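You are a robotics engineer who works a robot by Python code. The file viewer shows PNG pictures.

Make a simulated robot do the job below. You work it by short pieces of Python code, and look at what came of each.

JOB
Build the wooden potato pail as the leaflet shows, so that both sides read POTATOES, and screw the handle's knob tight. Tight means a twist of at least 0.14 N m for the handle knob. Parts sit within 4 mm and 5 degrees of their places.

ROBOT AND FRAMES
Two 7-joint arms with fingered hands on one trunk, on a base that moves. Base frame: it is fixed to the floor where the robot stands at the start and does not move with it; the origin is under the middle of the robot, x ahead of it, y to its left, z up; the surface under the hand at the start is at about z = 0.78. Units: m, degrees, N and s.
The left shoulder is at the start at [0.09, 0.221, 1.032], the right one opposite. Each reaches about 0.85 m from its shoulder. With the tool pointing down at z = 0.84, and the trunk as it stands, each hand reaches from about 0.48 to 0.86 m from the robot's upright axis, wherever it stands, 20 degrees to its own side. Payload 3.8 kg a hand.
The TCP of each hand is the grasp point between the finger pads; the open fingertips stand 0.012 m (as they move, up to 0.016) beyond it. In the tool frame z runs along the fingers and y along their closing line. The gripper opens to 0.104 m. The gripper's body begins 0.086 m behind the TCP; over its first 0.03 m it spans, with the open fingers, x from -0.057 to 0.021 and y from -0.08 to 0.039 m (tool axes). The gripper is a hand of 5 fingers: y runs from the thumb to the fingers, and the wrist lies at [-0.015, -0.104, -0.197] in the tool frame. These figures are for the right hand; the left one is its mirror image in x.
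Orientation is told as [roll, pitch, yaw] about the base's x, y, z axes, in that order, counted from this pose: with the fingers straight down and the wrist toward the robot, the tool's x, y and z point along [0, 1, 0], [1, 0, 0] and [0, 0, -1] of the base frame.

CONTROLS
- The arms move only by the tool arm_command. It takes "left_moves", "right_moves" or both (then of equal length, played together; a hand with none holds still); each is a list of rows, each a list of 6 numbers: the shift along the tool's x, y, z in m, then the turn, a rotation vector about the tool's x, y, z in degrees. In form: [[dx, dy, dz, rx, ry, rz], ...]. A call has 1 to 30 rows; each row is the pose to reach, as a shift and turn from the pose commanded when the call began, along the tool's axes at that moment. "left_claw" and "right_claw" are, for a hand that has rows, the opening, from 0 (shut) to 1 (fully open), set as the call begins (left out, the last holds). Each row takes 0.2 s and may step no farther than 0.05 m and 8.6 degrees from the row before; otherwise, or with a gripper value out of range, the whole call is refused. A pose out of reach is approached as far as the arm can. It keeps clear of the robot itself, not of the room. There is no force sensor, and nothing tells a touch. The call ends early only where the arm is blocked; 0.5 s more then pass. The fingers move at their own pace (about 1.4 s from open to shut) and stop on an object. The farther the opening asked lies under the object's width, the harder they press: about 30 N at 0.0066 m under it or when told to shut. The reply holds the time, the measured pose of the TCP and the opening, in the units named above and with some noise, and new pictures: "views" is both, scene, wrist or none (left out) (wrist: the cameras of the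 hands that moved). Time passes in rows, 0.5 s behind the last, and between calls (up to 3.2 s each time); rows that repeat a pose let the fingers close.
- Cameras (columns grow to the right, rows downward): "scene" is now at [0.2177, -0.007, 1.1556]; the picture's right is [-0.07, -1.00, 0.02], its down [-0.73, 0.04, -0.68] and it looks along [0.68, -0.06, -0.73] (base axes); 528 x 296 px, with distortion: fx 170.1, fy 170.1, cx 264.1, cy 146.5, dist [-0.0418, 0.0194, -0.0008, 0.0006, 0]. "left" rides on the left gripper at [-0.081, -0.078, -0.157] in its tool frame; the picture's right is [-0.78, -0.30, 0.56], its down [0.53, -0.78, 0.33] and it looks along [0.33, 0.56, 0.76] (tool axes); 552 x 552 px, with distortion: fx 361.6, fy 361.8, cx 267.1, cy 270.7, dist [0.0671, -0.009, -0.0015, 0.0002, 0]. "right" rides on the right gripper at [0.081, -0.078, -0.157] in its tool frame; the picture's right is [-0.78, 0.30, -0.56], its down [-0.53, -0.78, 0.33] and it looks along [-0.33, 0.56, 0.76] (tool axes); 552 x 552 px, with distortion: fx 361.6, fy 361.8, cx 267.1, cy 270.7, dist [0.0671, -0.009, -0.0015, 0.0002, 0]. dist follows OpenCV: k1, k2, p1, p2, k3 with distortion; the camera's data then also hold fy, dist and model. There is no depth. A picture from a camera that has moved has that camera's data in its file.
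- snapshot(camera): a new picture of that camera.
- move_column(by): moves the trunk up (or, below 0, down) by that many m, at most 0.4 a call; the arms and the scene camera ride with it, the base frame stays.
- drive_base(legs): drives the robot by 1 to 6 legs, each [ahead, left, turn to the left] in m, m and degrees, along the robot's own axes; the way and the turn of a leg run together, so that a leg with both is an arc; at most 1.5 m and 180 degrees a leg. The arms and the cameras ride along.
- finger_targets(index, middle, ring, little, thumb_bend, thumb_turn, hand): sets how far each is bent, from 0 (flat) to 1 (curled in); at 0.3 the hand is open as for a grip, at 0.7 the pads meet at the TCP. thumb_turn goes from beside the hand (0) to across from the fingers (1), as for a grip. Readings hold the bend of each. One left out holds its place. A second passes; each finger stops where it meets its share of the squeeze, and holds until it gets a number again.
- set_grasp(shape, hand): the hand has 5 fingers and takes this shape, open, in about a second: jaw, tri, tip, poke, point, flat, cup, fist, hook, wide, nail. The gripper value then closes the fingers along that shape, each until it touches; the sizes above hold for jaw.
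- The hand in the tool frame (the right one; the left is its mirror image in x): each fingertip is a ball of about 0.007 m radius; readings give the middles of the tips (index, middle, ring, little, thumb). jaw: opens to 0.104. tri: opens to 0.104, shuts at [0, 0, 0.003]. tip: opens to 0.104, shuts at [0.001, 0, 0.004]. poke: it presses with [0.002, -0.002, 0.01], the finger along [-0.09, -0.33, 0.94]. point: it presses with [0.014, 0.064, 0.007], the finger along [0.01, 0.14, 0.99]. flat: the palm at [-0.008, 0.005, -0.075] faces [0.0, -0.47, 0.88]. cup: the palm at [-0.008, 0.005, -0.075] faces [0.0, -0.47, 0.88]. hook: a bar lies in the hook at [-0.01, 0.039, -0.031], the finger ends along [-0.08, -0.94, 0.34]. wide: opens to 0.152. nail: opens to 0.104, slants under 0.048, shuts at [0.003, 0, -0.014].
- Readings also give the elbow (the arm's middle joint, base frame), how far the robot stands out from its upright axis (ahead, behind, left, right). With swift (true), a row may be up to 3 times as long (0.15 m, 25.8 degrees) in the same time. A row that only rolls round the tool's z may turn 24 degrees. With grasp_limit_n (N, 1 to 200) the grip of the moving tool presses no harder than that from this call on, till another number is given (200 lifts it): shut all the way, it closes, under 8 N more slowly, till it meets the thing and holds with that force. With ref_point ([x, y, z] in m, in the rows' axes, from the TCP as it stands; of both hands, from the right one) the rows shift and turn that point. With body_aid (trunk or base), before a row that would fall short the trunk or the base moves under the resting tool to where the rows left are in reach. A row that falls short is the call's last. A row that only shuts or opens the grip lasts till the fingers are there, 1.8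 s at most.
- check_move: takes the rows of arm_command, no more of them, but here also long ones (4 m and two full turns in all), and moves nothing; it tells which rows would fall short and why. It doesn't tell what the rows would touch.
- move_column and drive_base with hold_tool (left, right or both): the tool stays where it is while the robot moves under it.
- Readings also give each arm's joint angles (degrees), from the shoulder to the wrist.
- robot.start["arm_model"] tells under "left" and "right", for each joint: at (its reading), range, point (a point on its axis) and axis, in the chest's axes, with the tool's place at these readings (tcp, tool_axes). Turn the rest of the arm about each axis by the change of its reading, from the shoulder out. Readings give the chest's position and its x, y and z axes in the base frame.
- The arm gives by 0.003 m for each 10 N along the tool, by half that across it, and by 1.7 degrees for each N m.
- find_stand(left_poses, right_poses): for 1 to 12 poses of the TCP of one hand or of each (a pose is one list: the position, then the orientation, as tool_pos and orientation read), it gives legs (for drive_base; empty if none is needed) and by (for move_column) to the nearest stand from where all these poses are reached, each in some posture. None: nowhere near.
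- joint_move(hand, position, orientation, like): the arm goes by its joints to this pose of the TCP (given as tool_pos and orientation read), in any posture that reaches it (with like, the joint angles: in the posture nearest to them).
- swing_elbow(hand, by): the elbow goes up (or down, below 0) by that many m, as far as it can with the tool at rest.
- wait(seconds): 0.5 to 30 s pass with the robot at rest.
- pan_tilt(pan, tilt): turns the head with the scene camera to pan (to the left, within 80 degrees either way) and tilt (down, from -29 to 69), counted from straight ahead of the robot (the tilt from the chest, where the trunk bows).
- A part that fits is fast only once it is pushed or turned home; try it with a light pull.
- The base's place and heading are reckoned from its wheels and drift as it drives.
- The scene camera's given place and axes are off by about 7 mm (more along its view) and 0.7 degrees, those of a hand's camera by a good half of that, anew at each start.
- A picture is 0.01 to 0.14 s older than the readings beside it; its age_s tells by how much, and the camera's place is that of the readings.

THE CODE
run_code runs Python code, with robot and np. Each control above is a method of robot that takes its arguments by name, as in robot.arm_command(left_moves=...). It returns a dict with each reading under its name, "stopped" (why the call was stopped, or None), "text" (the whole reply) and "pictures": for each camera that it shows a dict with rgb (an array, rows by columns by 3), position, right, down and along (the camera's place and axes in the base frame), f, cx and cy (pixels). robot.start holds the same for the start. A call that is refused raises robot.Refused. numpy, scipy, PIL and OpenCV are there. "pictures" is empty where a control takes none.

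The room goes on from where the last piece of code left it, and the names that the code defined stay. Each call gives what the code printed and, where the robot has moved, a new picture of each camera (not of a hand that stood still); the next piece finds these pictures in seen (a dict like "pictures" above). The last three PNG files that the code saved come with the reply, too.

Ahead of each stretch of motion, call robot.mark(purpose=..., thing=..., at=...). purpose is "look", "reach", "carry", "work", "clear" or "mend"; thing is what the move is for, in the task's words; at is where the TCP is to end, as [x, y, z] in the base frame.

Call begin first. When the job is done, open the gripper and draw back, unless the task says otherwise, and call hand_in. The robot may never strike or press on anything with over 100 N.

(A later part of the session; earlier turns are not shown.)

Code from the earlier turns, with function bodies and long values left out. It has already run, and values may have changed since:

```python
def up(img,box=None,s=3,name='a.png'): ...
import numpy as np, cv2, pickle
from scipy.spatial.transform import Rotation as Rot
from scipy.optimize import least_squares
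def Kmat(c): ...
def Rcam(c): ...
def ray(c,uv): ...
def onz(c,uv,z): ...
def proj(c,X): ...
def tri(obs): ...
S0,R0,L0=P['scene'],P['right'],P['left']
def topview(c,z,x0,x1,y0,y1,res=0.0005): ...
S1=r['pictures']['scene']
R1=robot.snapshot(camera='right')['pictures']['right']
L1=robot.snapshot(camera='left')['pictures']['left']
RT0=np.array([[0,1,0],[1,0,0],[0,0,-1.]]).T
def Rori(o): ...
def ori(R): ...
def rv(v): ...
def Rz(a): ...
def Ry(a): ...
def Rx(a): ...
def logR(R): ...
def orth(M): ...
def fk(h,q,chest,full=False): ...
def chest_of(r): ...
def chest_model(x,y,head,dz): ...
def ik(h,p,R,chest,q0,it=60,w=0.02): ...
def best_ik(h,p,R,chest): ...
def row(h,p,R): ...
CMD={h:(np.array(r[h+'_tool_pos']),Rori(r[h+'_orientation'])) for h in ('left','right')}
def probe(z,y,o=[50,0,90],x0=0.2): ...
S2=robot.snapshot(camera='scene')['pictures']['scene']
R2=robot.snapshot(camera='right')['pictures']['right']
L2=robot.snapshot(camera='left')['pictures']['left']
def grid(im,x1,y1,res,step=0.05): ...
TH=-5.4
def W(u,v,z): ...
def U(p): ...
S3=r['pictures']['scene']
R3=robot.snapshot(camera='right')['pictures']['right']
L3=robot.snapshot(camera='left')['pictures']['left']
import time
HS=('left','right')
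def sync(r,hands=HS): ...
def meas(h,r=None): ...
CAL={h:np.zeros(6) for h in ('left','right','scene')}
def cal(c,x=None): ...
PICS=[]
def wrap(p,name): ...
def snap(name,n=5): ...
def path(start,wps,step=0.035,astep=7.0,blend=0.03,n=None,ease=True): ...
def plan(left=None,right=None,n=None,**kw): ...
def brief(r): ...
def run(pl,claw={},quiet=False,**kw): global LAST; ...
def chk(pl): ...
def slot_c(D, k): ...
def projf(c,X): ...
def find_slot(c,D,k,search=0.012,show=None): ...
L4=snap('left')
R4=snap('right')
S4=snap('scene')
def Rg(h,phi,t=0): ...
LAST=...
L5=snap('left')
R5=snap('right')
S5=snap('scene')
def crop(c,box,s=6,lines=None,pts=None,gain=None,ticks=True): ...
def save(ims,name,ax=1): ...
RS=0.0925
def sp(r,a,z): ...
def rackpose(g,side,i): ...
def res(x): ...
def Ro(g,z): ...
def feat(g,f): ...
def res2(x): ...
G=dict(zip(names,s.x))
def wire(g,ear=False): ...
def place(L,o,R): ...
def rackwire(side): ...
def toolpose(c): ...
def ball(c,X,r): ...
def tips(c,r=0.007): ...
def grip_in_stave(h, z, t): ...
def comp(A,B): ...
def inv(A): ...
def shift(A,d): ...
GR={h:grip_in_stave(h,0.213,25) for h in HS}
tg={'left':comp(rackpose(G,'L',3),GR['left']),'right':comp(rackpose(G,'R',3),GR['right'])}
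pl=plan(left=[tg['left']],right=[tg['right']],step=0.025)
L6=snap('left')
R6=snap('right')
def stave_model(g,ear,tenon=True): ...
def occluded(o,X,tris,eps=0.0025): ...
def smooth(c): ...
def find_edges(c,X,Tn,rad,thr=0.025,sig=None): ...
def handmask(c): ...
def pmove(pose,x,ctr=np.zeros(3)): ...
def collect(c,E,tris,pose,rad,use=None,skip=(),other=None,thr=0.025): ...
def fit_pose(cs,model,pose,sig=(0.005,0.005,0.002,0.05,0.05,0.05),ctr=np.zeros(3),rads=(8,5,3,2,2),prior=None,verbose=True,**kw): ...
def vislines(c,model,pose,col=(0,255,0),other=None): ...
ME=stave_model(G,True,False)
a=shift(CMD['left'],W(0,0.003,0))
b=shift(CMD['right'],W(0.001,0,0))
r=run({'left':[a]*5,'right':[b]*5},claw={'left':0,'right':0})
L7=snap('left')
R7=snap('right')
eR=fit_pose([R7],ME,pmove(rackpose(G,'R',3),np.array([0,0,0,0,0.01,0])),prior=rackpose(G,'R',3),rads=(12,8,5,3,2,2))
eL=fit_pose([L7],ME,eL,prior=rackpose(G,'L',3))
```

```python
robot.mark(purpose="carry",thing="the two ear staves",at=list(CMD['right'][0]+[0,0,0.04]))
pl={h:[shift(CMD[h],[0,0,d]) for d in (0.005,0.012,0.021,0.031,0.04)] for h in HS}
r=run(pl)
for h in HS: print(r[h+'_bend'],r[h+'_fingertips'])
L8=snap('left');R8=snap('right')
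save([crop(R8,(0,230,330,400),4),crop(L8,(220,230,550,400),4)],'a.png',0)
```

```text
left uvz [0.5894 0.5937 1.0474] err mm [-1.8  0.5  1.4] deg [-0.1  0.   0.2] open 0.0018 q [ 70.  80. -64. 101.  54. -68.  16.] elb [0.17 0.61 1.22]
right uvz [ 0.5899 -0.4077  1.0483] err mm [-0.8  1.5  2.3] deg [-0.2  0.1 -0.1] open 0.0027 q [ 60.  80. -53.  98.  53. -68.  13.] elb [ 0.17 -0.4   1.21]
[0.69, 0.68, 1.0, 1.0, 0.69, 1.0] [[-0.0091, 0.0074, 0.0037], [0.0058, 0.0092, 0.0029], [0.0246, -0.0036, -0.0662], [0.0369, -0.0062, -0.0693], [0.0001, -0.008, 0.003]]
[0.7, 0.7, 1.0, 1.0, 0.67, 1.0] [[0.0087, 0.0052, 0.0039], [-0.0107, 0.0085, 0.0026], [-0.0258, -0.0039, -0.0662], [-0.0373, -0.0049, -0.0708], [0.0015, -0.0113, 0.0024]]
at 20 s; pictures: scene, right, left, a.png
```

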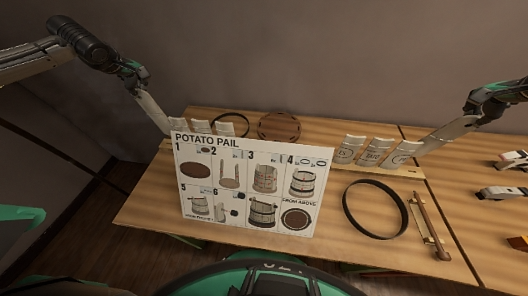

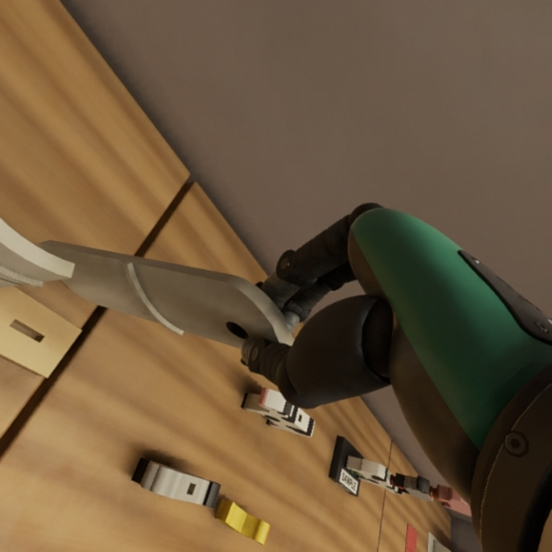

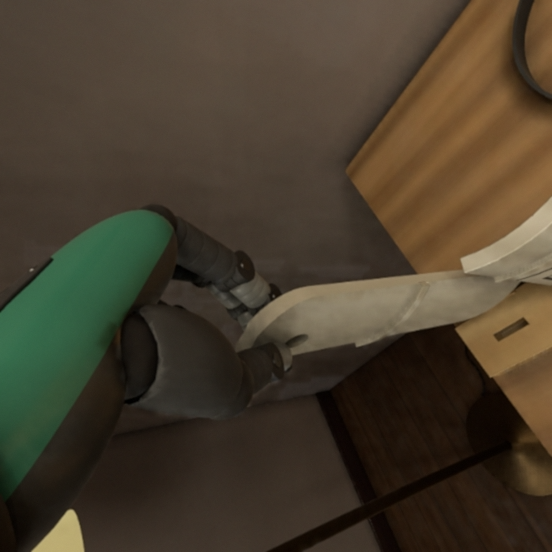

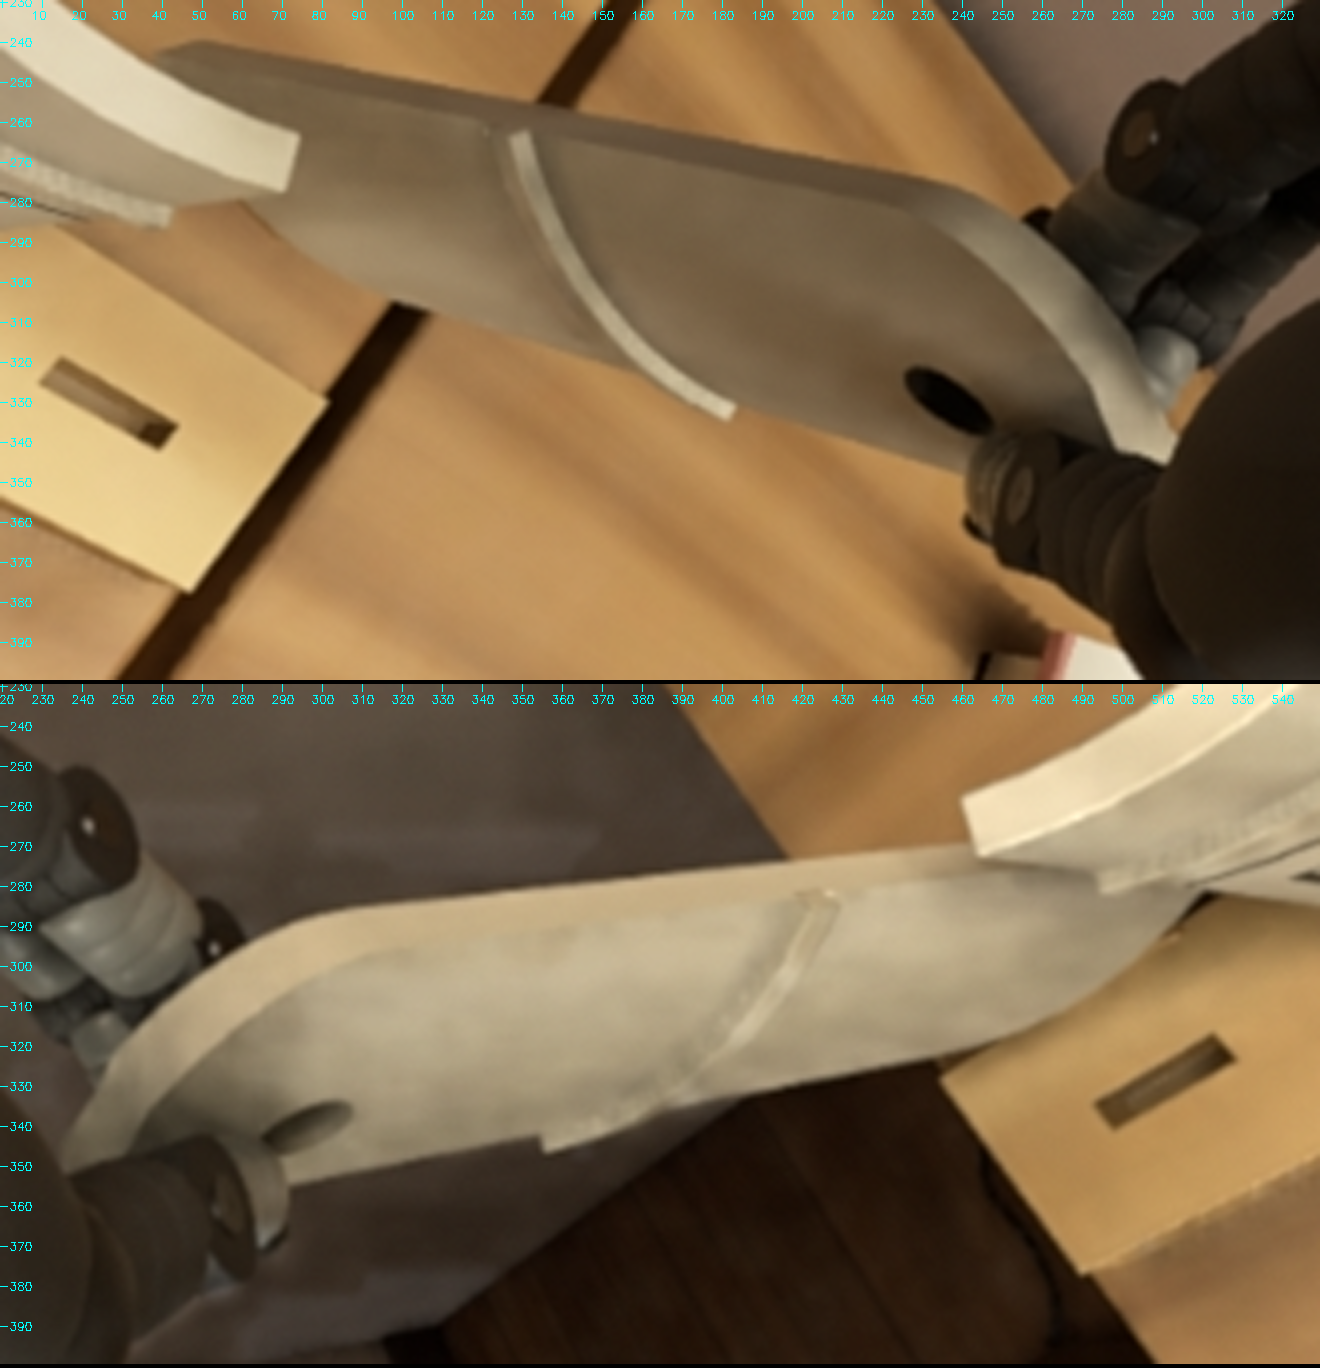

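```python
def fit_pts(obs,pose,sig=(0.004,0.004,0.004,0.3,0.3,0.3),ctr=np.zeros(3)):
    sig=np.array(sig)
    def f(x):
        o,R=pmove(pose,x,ctr);return np.concatenate([projf(c,o+R@np.array(X))-np.array(uv) for c,X,uv in obs]+[x/sig])
    s=least_squares(f,np.zeros(6),x_scale=sig);print(' pts res',s.fun[:-6].round(1),(s.x[:3]*1e3).round(1),np.degrees(s.x[3:]).round(1));return pmove(pose,s.x,ctr)
def desc(pose,phi=0):
    R=Rz(TH+phi).T@pose[1];return 'uvz '+str(U(pose[0]).round(4))+' rot(n,t,z) '+str(Rot.from_matrix(R).as_euler('xyz',degrees=True).round(1))
ctrE=GR['right'][0]
n0=comp(toolpose(R8),inv(GR['right']))
eR=fit_pts([(R8,feat(G,'ho+'),(235.5,329)),(R8,feat(G,'ri+'),(130.5,261.5)),(R8,feat(G,'ro-'),(181,334.5)),(R8,sp(G['Ro']-G['T'],G['al'],0),(47,239))],n0,ctr=ctrE)
eR=fit_pose([R8],ME,eR,ctr=ctrE,sig=(0.003,0.003,0.003,0.1,0.1,0.1),rads=(4,3,2,2))
n0=comp(toolpose(L8),inv(GR['left']))
eL=fit_pts([(L8,feat(G,'ho+'),(296,340)),(L8,feat(G,'ro-'),(425,283)),(L8,feat(G,'ro+'),(355,346))],n0,ctr=ctrE)
eL=fit_pose([L8],ME,eL,ctr=ctrE,sig=(0.003,0.003,0.003,0.1,0.1,0.1),rads=(4,3,2,2))
print(desc(eR),desc(eL),sep='\n')
for h,e,c in (('right',eR,R8),('left',eL,L8)):
    p,R=toolpose(c);print(h,[(e[1].T@(p+R@np.array(f)-e[0])*1e3).round(1) for f in np.array(c['read'][h+'_fingertips'])[[0,1,4]]])
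save([crop(R8,(0,230,330,400),4,vislines(R8,ME,eR)),crop(L8,(220,230,550,400),4,vislines(L8,ME,eL))],'a.png',0)
```

```text
pts res [ 0.4  0.2 -0.4 -0.  -0.5 -0.2  0.3  0.1] [ 3.9 -0.5  1.8] [ 6.3 -9.5 -7.6]
 fit dx mm [-0. -0.  0.] deg [-0. -0.  0.] sd [0.9 1.5 1.6] [0.37 0.21 0.37] [(135, 0.44)]
 pts res [ 0.4 -0.3 -0.8  0.6  0.7 -0.4] [-1.8 -2.6  8.4] [-5.6 -4.9  1.1]
 fit dx mm [-0.  0. -0.] deg [0. 0. 0.] sd [1.  2.  1.7] [0.77 0.4  0.77] [(107, 1.44)]
uvz [ 0.6225 -0.3873  0.838 ] rot(n,t,z) [ 6.7 -8.9 -8.4]
uvz [0.5991 0.5706 0.8427] rot(n,t,z) [-5.7 -4.9  0.9]
right [array([  6.7,   5.7, 203.1]), array([ 14.1,  -9.5, 213.2]), array([ -7.6,  -1.5, 211.5])]
left [array([ 15.5,  -2.6, 196.1]), array([ 18.4,   9.8, 204.1]), array([  0.9,   5.1, 203.3])]
at 20 s; pictures: a.png
```

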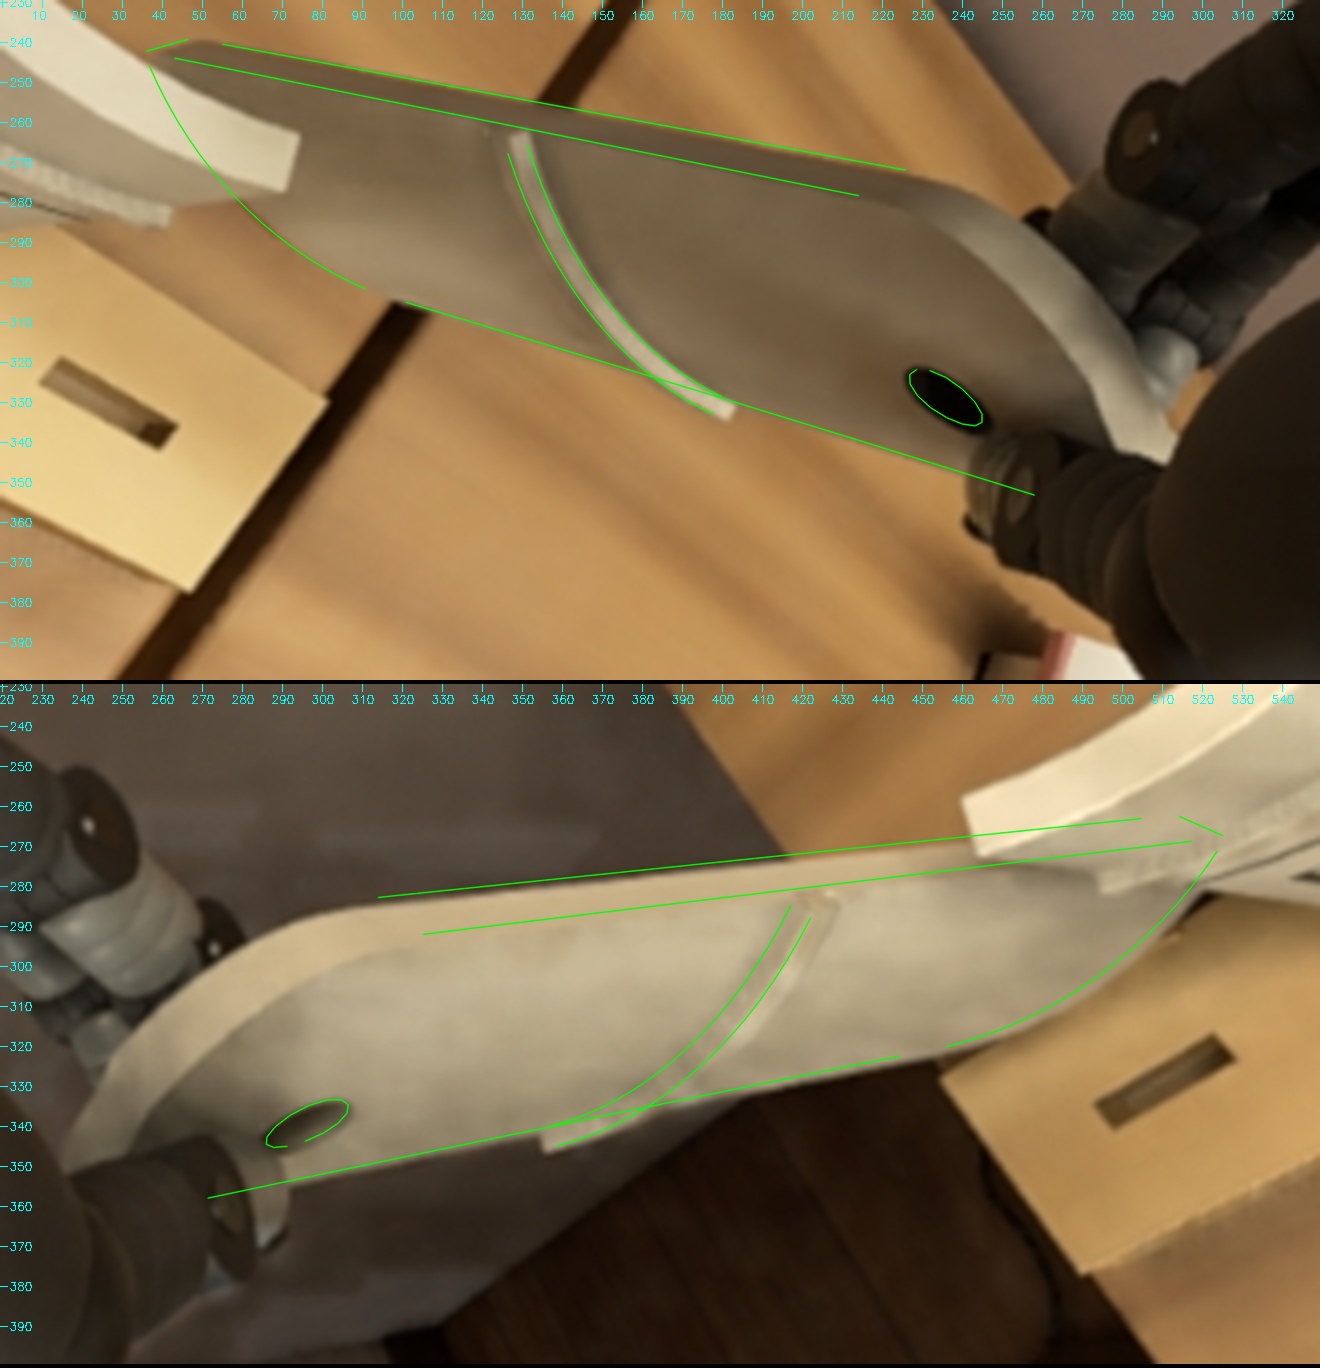

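```python
def fit_pose(cs,model,pose,sig=(0.005,0.005,0.002,0.05,0.05,0.05),ctr=np.zeros(3),rads=(8,5,3,2,2),prior=None,verbose=True,extra=None,**kw):
    E,tris=model;prior=prior or pose;sig=np.array(sig)
    x=np.r_[prior[1].T@(pose[0]+pose[1]@ctr-prior[0])-ctr,logR(prior[1].T@pose[1])]
    for rad in rads:
        ob=[collect(c,E,tris,pmove(prior,x,ctr),rad if c['name']!='scene' else max(1.5,rad/2),**kw) for c in cs];xs=x.copy()
        def f(y):
            x=xs+y*sig;o,R=pmove(prior,x,ctr);e=[]
            for c,(X,q,n,w,_) in zip(cs,ob):
                d=((projf(c,X@R.T+o)-q)*n).sum(1);s=max(rad/4,0.6);e.append(w*np.sign(d)*np.sqrt(np.log1p((d/s)**2))*s/0.6*0.5)
            if extra: e.append(extra((o,R)))
            return np.concatenate(e+[x/sig])
        s=least_squares(f,np.zeros(6),diff_step=None);x=xs+s.x*sig
    o,R=pmove(prior,x,ctr)
    if verbose:
        sd=np.sqrt(np.diag(np.linalg.inv(s.jac.T@s.jac)))*sig
        print(' fit dx mm',(x[:3]*1e3).round(1),'deg',np.degrees(x[3:]).round(2),'sd',(sd[:3]*1e3).round(1),np.degrees(sd[3:]).round(2),[(len(b[0]),round(float(np.median(np.abs(((projf(c,b[0]@R.T+o)-b[1])*b[2]).sum(1)))),2)) for c,b in zip(cs,ob) if len(b[0])])
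    return o,R
S8=snap('scene',8)
OLD=[]
for nm,ps in (('left',(L0,L1,L2)),('right',(R0,R1,R2)),('scene',(S0,S1,S2))):
    for p in ps:
        c=wrap(p,nm);c['read']=robot.start;c['old']=True;OLD.append(c)
for nm,p in (('left',L3),('right',R3),('scene',S3)):
    c=wrap(p,nm);c['read']=robot.start;OLD.append(c)
LF=np.array([[0.498,0.372,1.036],[0.451,-0.060,1.038],[0.298,-0.04,0.78],[0.338,0.376,0.78]]);LFT=np.array([LF[[0,1,2]],LF[[0,2,3]]])
def disc_model(g):
    E={};w,t=g['sw']/2,g['st']/2
    for k in range(8):
        Rk=Rz(45*k);c=np.array([[-t,-w,0],[-t,w,0],[t,w,0],[t,-w,0],[-t,-w,0.]])+[-g['RS'],0,0]
        for i in range(4):E['s%d%d'%(k,i)]=(c[i]+(c[i+1]-c[i])*(np.linspace(0.15,0.85,6) if i%2==0 else np.array([0.4,0.6]))[:,None])@Rk.T
    a=np.radians(np.arange(0,360,5.));E['rim']=np.c_[g['Rd']*np.cos(a),g['Rd']*np.sin(a),0*a]
    return E,None
G.update(sw=0.0285,st=0.0064,RS=0.0925,Rd=0.107,du=0.752,dvv=0.1205,dz=0.794,dyaw=0.0,ox=0,oy=0,oa=0,tb=0.0)
def discpose(g): return W(g['du'],g['dvv'],g['dz']),Rz(TH+g['dyaw'])
def oldcam(c,g,x):
    d=cal(c,x)
    if c.get('old'):
        Ra=Rz(g['oa']);d['position']=Ra@d['position']+[g['ox'],g['oy'],0]
        for k in ('right','down','along'):d[k]=Ra@d[k]
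    return d
BAP=OLD+[PICS[c['id']] for c in (L4,R4,S4,L5,R5,S5,L6,R6,L8,R8)]
G['ox'],G['oy']=-0.002,-0.002
pn={'Ro':(0.001,),'T':(0.001,),'al':(1,),'H':(0.005,),'Hr':(0.005,),'Wr':(0.001,),'Hh':(0.005,),'rh':(0.001,),'k':(0.01,),'uR':(0.01,),'vR':(0.01,),'uL':(0.01,),'vL':(0.01,),'dv':(0.003,),'z0':(0.01,),'yR':(1,),'yL':(1,),
    'sw':(0.001,),'st':(0.001,),'RS':(0.002,),'Rd':(0.003,),'du':(0.01,),'dvv':(0.01,),'dz':(0.01,),'dyaw':(1,),'ox':(0.005,),'oy':(0.005,),'oa':(0.5,)}
CSIG={'left':[0.0025]*3+[0.0045]*3,'right':[0.0025]*3+[0.0045]*3,'scene':[0.004,0.004,0.007]+[0.008]*3}
tipobs=[(R5,0,(266.5,280.3)),(R5,1,(288.9,295.2)),(L5,0,(267.6,284.3)),(L5,1,(243.6,300.2))]
def run_ba(rads):
    global G
    for rad in rads:
        objs={('R',i):i==3 for i in range(4)};objs.update({('L',i):i==3 for i in range(4)})
        M={False:stave_model(G,False,False),True:stave_model(G,True,False)};MDk=disc_model(G);data=[]
        for c in BAP:
            cc=oldcam(c,G,CAL[c['name']]);cc['sm']=smooth(c);cc['mask']=handmask(c) if c['name']=='scene' else handmask(cal(c))
            rr=rad if c['name']!='scene' else max(1.5,rad*0.7)
            wt={k:M[e][1]@rackpose(G,*k)[1].T+rackpose(G,*k)[0] for k,e in objs.items()}
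            for k,e in objs.items():
                if e and (c.get('id') in (R6['id'],L8['id'],R8['id'])): continue
                oth=np.vstack([LFT]+[wt[j] for j in wt if j!=k and j[0]==k[0] and abs(j[1]-k[1])==1])
                X,q,n,w,ids=collect(cc,M[e][0],M[e][1],rackpose(G,*k),rr,other=oth,skip=('ho','hi','ro','ri','b+','b-','t+','t-') if c['name']=='scene' else ())
                if len(X)>8: data.append((c,k,e,q,n,w,ids))
            X,q,n,w,ids=collect(cc,MDk[0],None,discpose(G),min(rr,2.0),other=LFT,use=['rim'] if c['name']=='scene' else None)
            if len(X)>8: data.append((c,'D','D',q,n,w,ids))
        def flat(E):
            off={};i=0
            for k in E: off[k]=i;i+=len(E[k])
            return off
        offs={False:flat(M[False][0]),True:flat(M[True][0]),'D':flat(MDk[0])}
        data=[(c,k,e,q,n,w,np.array([offs[e][a]+b for a,b in ids])) for c,k,e,q,n,w,ids in data]
        keys=list(pn);sg=np.r_[[pn[k][0] for k in keys],CSIG['left'],CSIG['right'],CSIG['scene']];x0=np.r_[[G[k] for k in keys],CAL['left'],CAL['right'],CAL['scene']];nk=len(keys)
        def unpack(y):
            x=x0+y*sg;g=dict(G);g.update(zip(keys,x));return g,{'left':x[nk:nk+6],'right':x[nk+6:nk+12],'scene':x[nk+12:]},x
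        def f(y,raw=False):
            g,cl,x=unpack(y);Pm={False:np.vstack(list(stave_model(g,False,False)[0].values())),True:np.vstack(list(stave_model(g,True,False)[0].values())),'D':np.vstack(list(disc_model(g)[0].values()))}
            cams={id(c):oldcam(c,g,cl[c['name']]) for c in BAP};poses={k:rackpose(g,*k) for k in objs};poses['D']=discpose(g);out=[]
            for c,k,e,q,n,w,ix in data:
                o,R=poses[k];d=((projf(cams[id(c)],Pm[e][ix]@R.T+o)-q)*n).sum(1)
                out.append(d if raw else 0.3*w*np.sign(d)*np.sqrt(np.log1p((d/max(0.5,rad/4))**2)))
            if raw:return out
            for c,i,uv in tipobs:
                p,R=toolpose(c);out.append((projf(cal(c,cl[c['name']]),p+R@np.array(c['read'][c['name']+'_fingertips'][i]))-uv)/1.2)
            out.append([(g['Ro']-g['T']/2-RS)/0.001]);out.append(x[nk:]/sg[nk:]);out.append(y[:nk]*0.3)
            return np.concatenate(out)
        s=least_squares(f,np.zeros(len(sg)),max_nfev=8);G,cl,x=unpack(s.x);CAL.update(cl)
        rw=f(s.x,True);print(rad,'median px',{nm:round(float(np.median(np.abs(np.concatenate([d for d,t in zip(rw,data) if t[0]['name']==nm])))),3) for nm in CAL})
    sd=np.sqrt(np.diag(np.linalg.inv(s.jac.T@s.jac)))*sg
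    print({k:(round(float(G[k]),4),round(float(v),4)) for k,v in zip(keys,sd)})
    for i,nm in enumerate(('left','right','scene')):print(nm,(CAL[nm][:3]*1e3).round(1),np.degrees(CAL[nm][3:]).round(2),'sd',(sd[nk+6*i:nk+6*i+3]*1e3).round(1),np.degrees(sd[nk+6*i+3:nk+6*i+6]).round(2))
t0=time.time();run_ba([4,3]);print(time.time()-t0)
```

```text
4 median px {'left': 0.591, 'right': 0.437, 'scene': 0.355}
3 median px {'left': 0.494, 'right': 0.339, 'scene': 0.272}
{'Ro': (0.0966, 0.0009), 'T': (0.0091, 0.0002), 'al': (21.9817, 0.25), 'H': (0.1502, 0.0009), 'Hr': (0.1188, 0.0009), 'Wr': (0.0037, 0.0002), 'Hh': (0.1914, 0.0014), 'rh': (0.0063, 0.0006), 'k': (0.0442, 0.0022), 'uR': (0.5797, 0.0013), 'vR': (-0.1344, 0.0007), 'uL': (0.5822, 0.0013), 'vL': (0.3194, 0.0006), 'dv': (0.0908, 0.0002), 'z0': (0.795, 0.0016), 'yR': (-0.2995, 0.0691), 'yL': (-0.2215, 0.0912), 'sw': (0.0282, 0.0006), 'st': (0.0055, 0.0004), 'RS': (0.0912, 0.0003), 'Rd': (0.105, 0.0003), 'du': (0.752, 0.0012), 'dvv': (0.1256, 0.0007), 'dz': (0.7957, 0.0015), 'dyaw': (-0.3424, 0.1902), 'ox': (-0.0011, 0.0002), 'oy': (-0.0018, 0.0006), 'oa': (0.0792, 0.038)}
left [ 2.1 -1.2  3.9] [ 0.08 -0.47  0.34] sd [0.5 0.5 0.9] [0.04 0.05 0.07]
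right [ 1.4 -0.  -4.1] [ 0.09 -0.35  0.  ] sd [0.5 0.5 1. ] [0.04 0.05 0.06]
scene [-3.5  0.  -3.8] [-0.32  0.51 -0.21] sd [1.3 1.3 0.9] [0.1  0.09 0.06]
34.16345548629761
at 20 s; pictures: none, as the robot has not moved
```

```python
run_ba([2,2,1.5])
ME=stave_model(G,True,True);MS=stave_model(G,False,True);MD=disc_model(G)
L8,R8,S8=cal(L8),cal(R8),cal(S8)
def racktris(side,idx): return np.vstack([stave_model(G,i==3,False)[1]@rackpose(G,side,i)[1].T+rackpose(G,side,i)[0] for i in idx])
oth=np.vstack([LFT,racktris('R',[2]),racktris('L',[2])])
TEN=tuple(k for k in ME[0] if k[:2] in('tb','tv'))
def tipsin(c,e):
    p,R=toolpose(c);return np.array([e[1].T@(p+R@np.array(f)-e[0]) for f in np.array(c['read'][c['name']+'_fingertips'])[[0,1,4]]])
for h,c,e in (('right',R8,eR),('left',L8,eL)):
    n0=comp(toolpose(c),inv(GR[h]))
    e=fit_pose([c,S8],ME,e,prior=n0,ctr=ctrE,sig=(0.003,0.003,0.003,0.2,0.2,0.2),rads=(6,4,3,2,2),other=oth,skip=TEN)
    print(h,desc(e),(tipsin(c,e)*1e3).round(1).tolist())
    if h=='right':eR=e
    else:eL=e
save([crop(R8,(0,230,330,400),4,vislines(R8,ME,eR,other=oth)),crop(L8,(220,230,550,400),4,vislines(L8,ME,eL,other=oth))],'a.png',0)
save([crop(S8,(110,70,200,150),7,vislines(S8,ME,eL,other=oth)),crop(S8,(390,95,500,180),7,vislines(S8,ME,eR,other=oth))],'b.png')
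```

```text
code21:68: RuntimeWarning: invalid value encountered in cast
  q,n,ok,w=find_edges(c,Xw,Tn@pose[1].T,rad,thr);m=handmask(c);qi=np.clip(np.round(q).astype(int),0,[m.shape[1]-1,m.shape[0]-1])
2 median px {'left': 0.453, 'right': 0.282, 'scene': 0.249}
2 median px {'left': 0.443, 'right': 0.285, 'scene': 0.247}
1.5 median px {'left': 0.408, 'right': 0.27, 'scene': 0.244}
{'Ro': (0.0966, 0.0009), 'T': (0.0092, 0.0001), 'al': (22.009, 0.2303), 'H': (0.1506, 0.0006), 'Hr': (0.1193, 0.0007), 'Wr': (0.0038, 0.0002), 'Hh': (0.1917, 0.0011), 'rh': (0.0072, 0.0006), 'k': (0.0435, 0.0016), 'uR': (0.5797, 0.0012), 'vR': (-0.1345, 0.0006), 'uL': (0.5822, 0.0012), 'vL': (0.3195, 0.0005), 'dv': (0.0909, 0.0002), 'z0': (0.7942, 0.0013), 'yR': (-0.285, 0.0504), 'yL': (-0.3162, 0.0685), 'sw': (0.0282, 0.0004), 'st': (0.0056, 0.0003), 'RS': (0.0912, 0.0002), 'Rd': (0.1048, 0.0002), 'du': (0.752, 0.0009), 'dvv': (0.1257, 0.0006), 'dz': (0.7953, 0.0012), 'dyaw': (-0.3658, 0.1367), 'ox': (-0.0011, 0.0002), 'oy': (-0.0019, 0.0004), 'oa': (0.0822, 0.0277)}
left [ 2.1 -0.9  4.3] [ 0.11 -0.47  0.36] sd [0.5 0.4 0.8] [0.03 0.04 0.05]
right [ 1.6 -0.1 -4.3] [ 0.07 -0.37 -0.01] sd [0.5 0.5 0.8] [0.03 0.04 0.04]
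scene [-4.1  0.5 -4.1] [-0.29  0.56 -0.18] sd [1.  1.  0.7] [0.08 0.07 0.04]
 fit dx mm [0.8 0.4 4.2] deg [ 6.76 -9.48 -7.82] sd [0.6 0.9 1. ] [0.27 0.17 0.28] [(132, 0.21), (119, 0.28)]
right uvz [ 0.6195 -0.3846  0.8406] rot(n,t,z) [ 7.2 -8.9 -8.6] [[9.4, 4.8, 200.3], [16.9, -10.4, 210.5], [-4.9, -2.4, 208.6]]
 fit dx mm [-0.5 -0.6  2. ] deg [-4.98 -5.    0.87] sd [0.7 1.1 1.6] [0.39 0.17 0.33] [(104, 0.4), (121, 0.34)]
left uvz [0.6008 0.5748 0.8361] rot(n,t,z) [-5.1 -5.1  0.7] [[14.7, -5.3, 202.4], [17.7, 7.1, 210.3], [0.2, 2.4, 209.6]]
at 20 s; pictures: a.png, b.png
```

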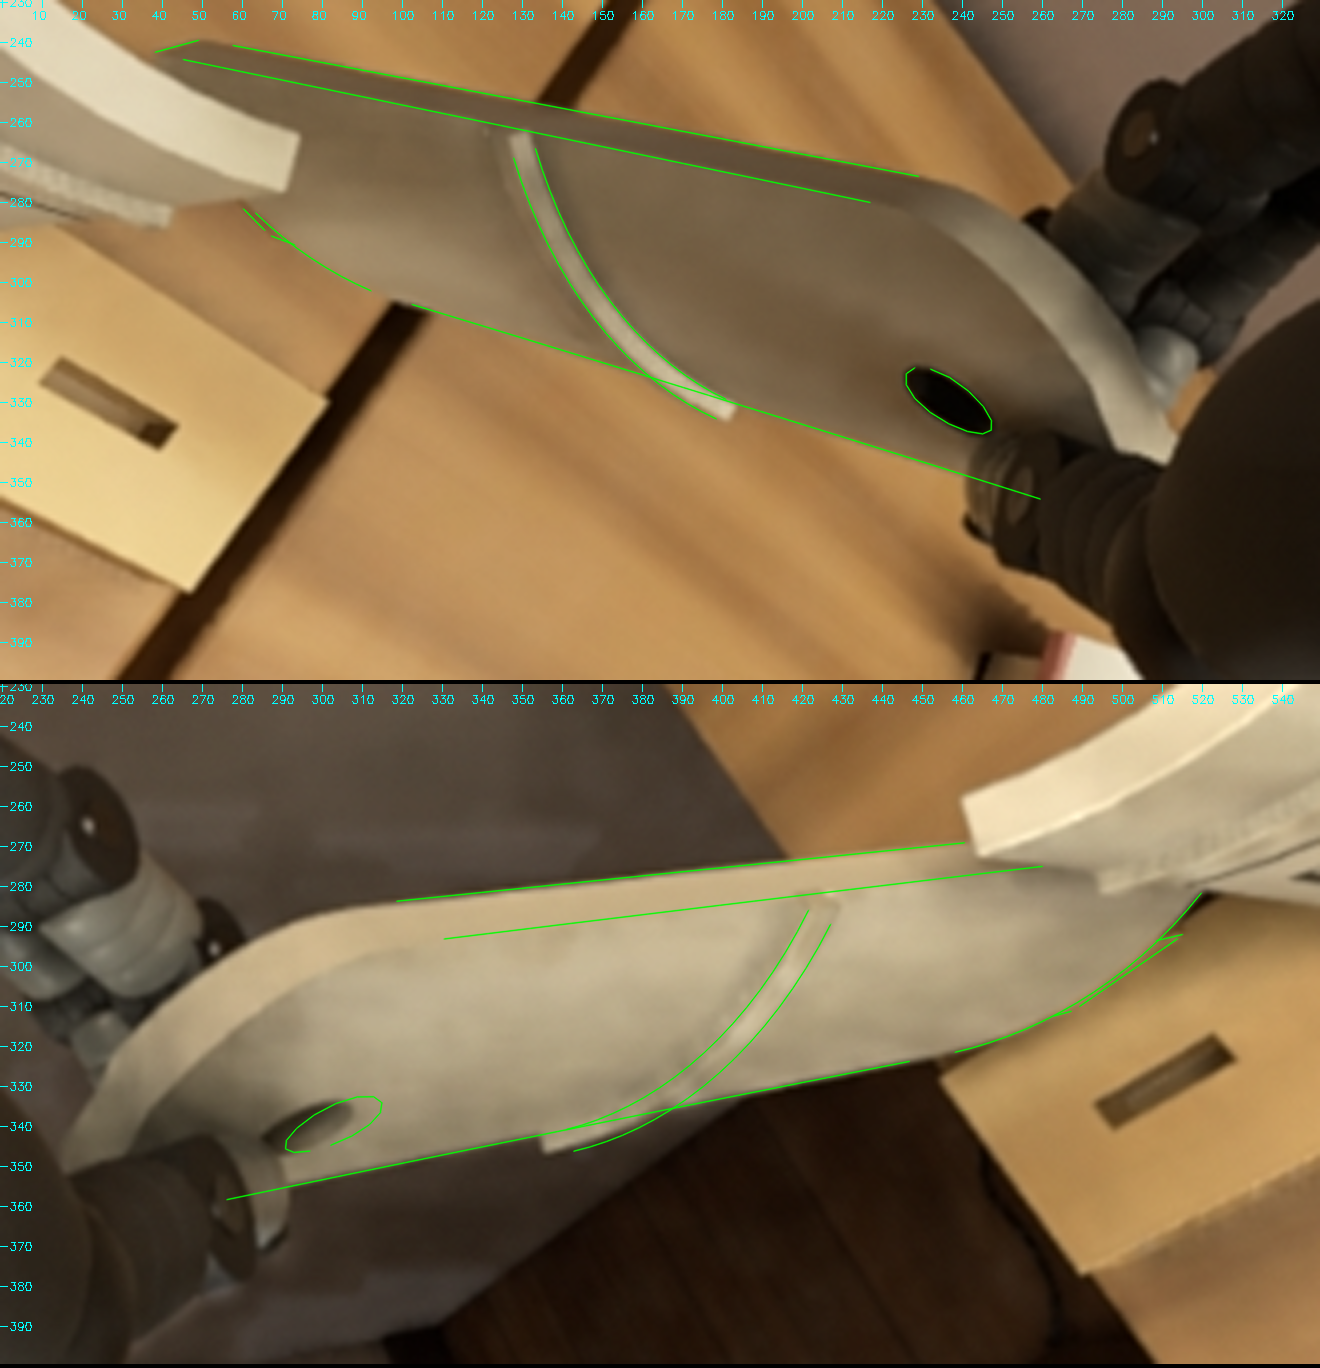

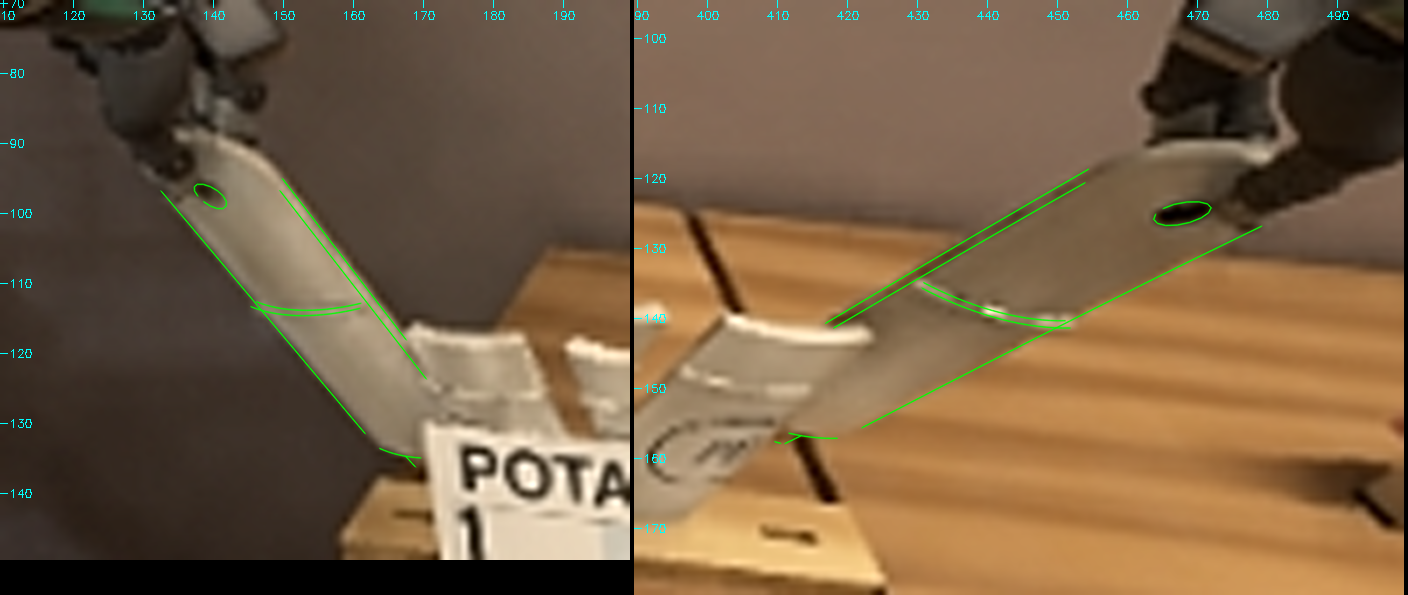

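```python
def spose(u,v,z,phi): return W(u,v,z),Rz(TH+phi)
def slotpose(DP,k,dz=0):
    Rk=DP[1]@Rz(45*k);return DP[0]+Rk@np.array([-G['RS'],0,dz]),Rk
def dseg(P,a,b):
    t=np.clip((P-a)@(b-a)/((b-a)@(b-a)),0,1);return np.linalg.norm(P-a-t[:,None]*(b-a),axis=1)
LFG=np.array([LF[3]+(LF[2]-LF[3])*a+((LF[0]+(LF[1]-LF[0])*a)-(LF[3]+(LF[2]-LF[3])*a))*b for a in np.linspace(0,1,30) for b in np.linspace(0,1,14)])
HSP=[((0.081,-0.078,-0.157),0.032),((-0.015,-0.104,-0.197),0.05),((-0.015,-0.071,-0.153),0.045),((-0.018,-0.04,-0.115),0.045),((-0.018,0,-0.09),0.042),((0,-0.055,-0.06),0.025),((-0.018,0.02,-0.05),0.035),((0,0,0),0.015)]
def handsph(h,pose):
    sg=np.array([1 if h=='right' else -1,1,1]);return np.array([pose[0]+pose[1]@(np.array(c)*sg) for c,_ in HSP]),np.array([r for _,r in HSP])
def sim(pl,verbose=True):
    ch=chest_of(LAST);out={}
    for h in pl:
        q=np.array(LAST[h+'_joint angles']);best={};emax=0
        for i,(p,R) in enumerate(pl[h]):
            q,e,pts=ik(h,p,R,ch,q);emax=max(emax,e);C,rr=handsph(h,(p,R))
            d={'upper':dseg(LFG,pts[1],pts[3]).min()-0.055,'fore':dseg(LFG,pts[3],pts[5]).min()-0.045,'hand':(np.linalg.norm(C[:,None]-LFG[None],axis=2).min(1)-rr).min(),'wall':(0.868-U(C)[:,0]-rr).min()}
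            for k in d:
                if k not in best or d[k]<best[k][0]:best[k]=(round(float(d[k]),3),i)
        if verbose:print(h,len(pl[h]),'rows; ik err',round(emax,4),'q',q.round(),'elbow',U(pts[3]).round(2),best)
    if verbose:
        a,b=[pl.get(h,[CMD[h]]*len(next(iter(pl.values())))) for h in HS]
        print('hand-hand',round(min((np.linalg.norm(handsph('left',x)[0][:,None]-handsph('right',y)[0][None],axis=2)-handsph('left',x)[1][:,None]-handsph('right',y)[1][None]).min() for x,y in zip(a,b)),3))
DP=discpose(G)
GRIP={'right':comp(inv(eR),toolpose(R8)),'left':comp(inv(eL),toolpose(L8))}
for h,c in (('left',L8),('right',R8)):
    p,R=toolpose(c);print(h,U(p-CMD[h][0])*1000,np.degrees(logR(R@CMD[h][1].T)))
wR=[spose(0.675,-0.385,0.838,5),spose(0.715,-0.18,0.835,50),slotpose(DP,2,0.028)]
wL=[spose(0.675,0.56,0.838,-8),spose(0.725,0.40,0.835,-52),slotpose(DP,6,0.028)]
pl=plan(left=[comp(w,GRIP['left']) for w in wL],right=[comp(w,GRIP['right']) for w in wR],step=0.028,astep=6,blend=0.05)
sim(pl);chk(pl)
```

```text
left [-0.8903  1.101   0.1444] [-0.1131 -0.1277  0.141 ]
right [-0.3385  1.5635  0.4319] [-0.2289  0.1565  0.0376]
left 21 rows; ik err 0.0001 q [ 79.  25. -64.  59.  85. -63. -76.] elbow [0.37 0.42 1.18] {'upper': (0.114, 20), 'fore': (0.11, 19), 'hand': (0.11, 0), 'wall': (0.089, 20)}
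right 21 rows; ik err 0.0001 q [ 78.  17. -59.  55.  77. -67. -80.] elbow [ 0.38 -0.18  1.17] {'upper': (0.168, 20), 'fore': (0.146, 20), 'hand': (0.144, 16), 'wall': (0.094, 20)}
hand-hand 0.042
every row is in reach
at 20 s; pictures: scene
```

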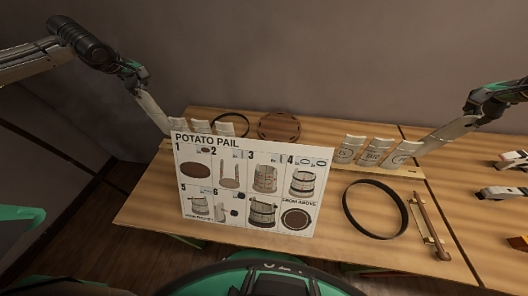

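```python
robot.mark(purpose="carry",thing="the two ear staves",at=list(pl['right'][-1][0]))
r=run(pl)
for h in HS: print(r[h+'_bend'],r[h+'_fingertips'])
L9=snap('left');R9=snap('right');S9=snap('scene',8)
eR=comp(toolpose(R9),inv(GRIP['right']));eL=comp(toolpose(L9),inv(GRIP['left']))
def ov(c,items): return sum([vislines(c,m,p) for m,p in items],[])
save(crop(R9,(0,100,330,400),4,ov(R9,[(ME,eR),(ME,eL),(MD,DP)])),'a.png');save(crop(L9,(220,100,550,400),4,ov(L9,[(ME,eR),(ME,eL),(MD,DP)])),'b.png')
```

```text
left uvz [0.753  0.2082 1.036 ] err mm [-0.3 -0.3  1.6] deg [-0.1 -0.   0.4] open 0.0029 q [ 79.  25. -63.  59.  85. -63. -76.] elb [0.37 0.42 1.18]
right uvz [0.7528 0.041  1.033 ] err mm [ 0.3 -0.2  0.6] deg [-0.2  0.3 -0.4] open 0.0014 q [ 78.  17. -59.  55.  77. -67. -80.] elb [ 0.38 -0.18  1.17]
[0.71, 0.67, 1.0, 1.0, 0.7, 1.0] [[-0.0052, 0.0042, 0.0025], [0.0061, 0.0122, 0.0024], [0.0246, -0.0036, -0.0662], [0.0369, -0.0062, -0.0693], [0.0061, -0.0068, 0.0016]]
[0.72, 0.7, 1.0, 1.0, 0.67, 1.0] [[0.0055, -0.0015, 0.001], [-0.0092, 0.0071, 0.0034], [-0.0258, -0.0039, -0.0662], [-0.0373, -0.0049, -0.0708], [0.0019, -0.0099, 0.002]]
at 25 s; pictures: scene, right, left, a.png, b.png
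```

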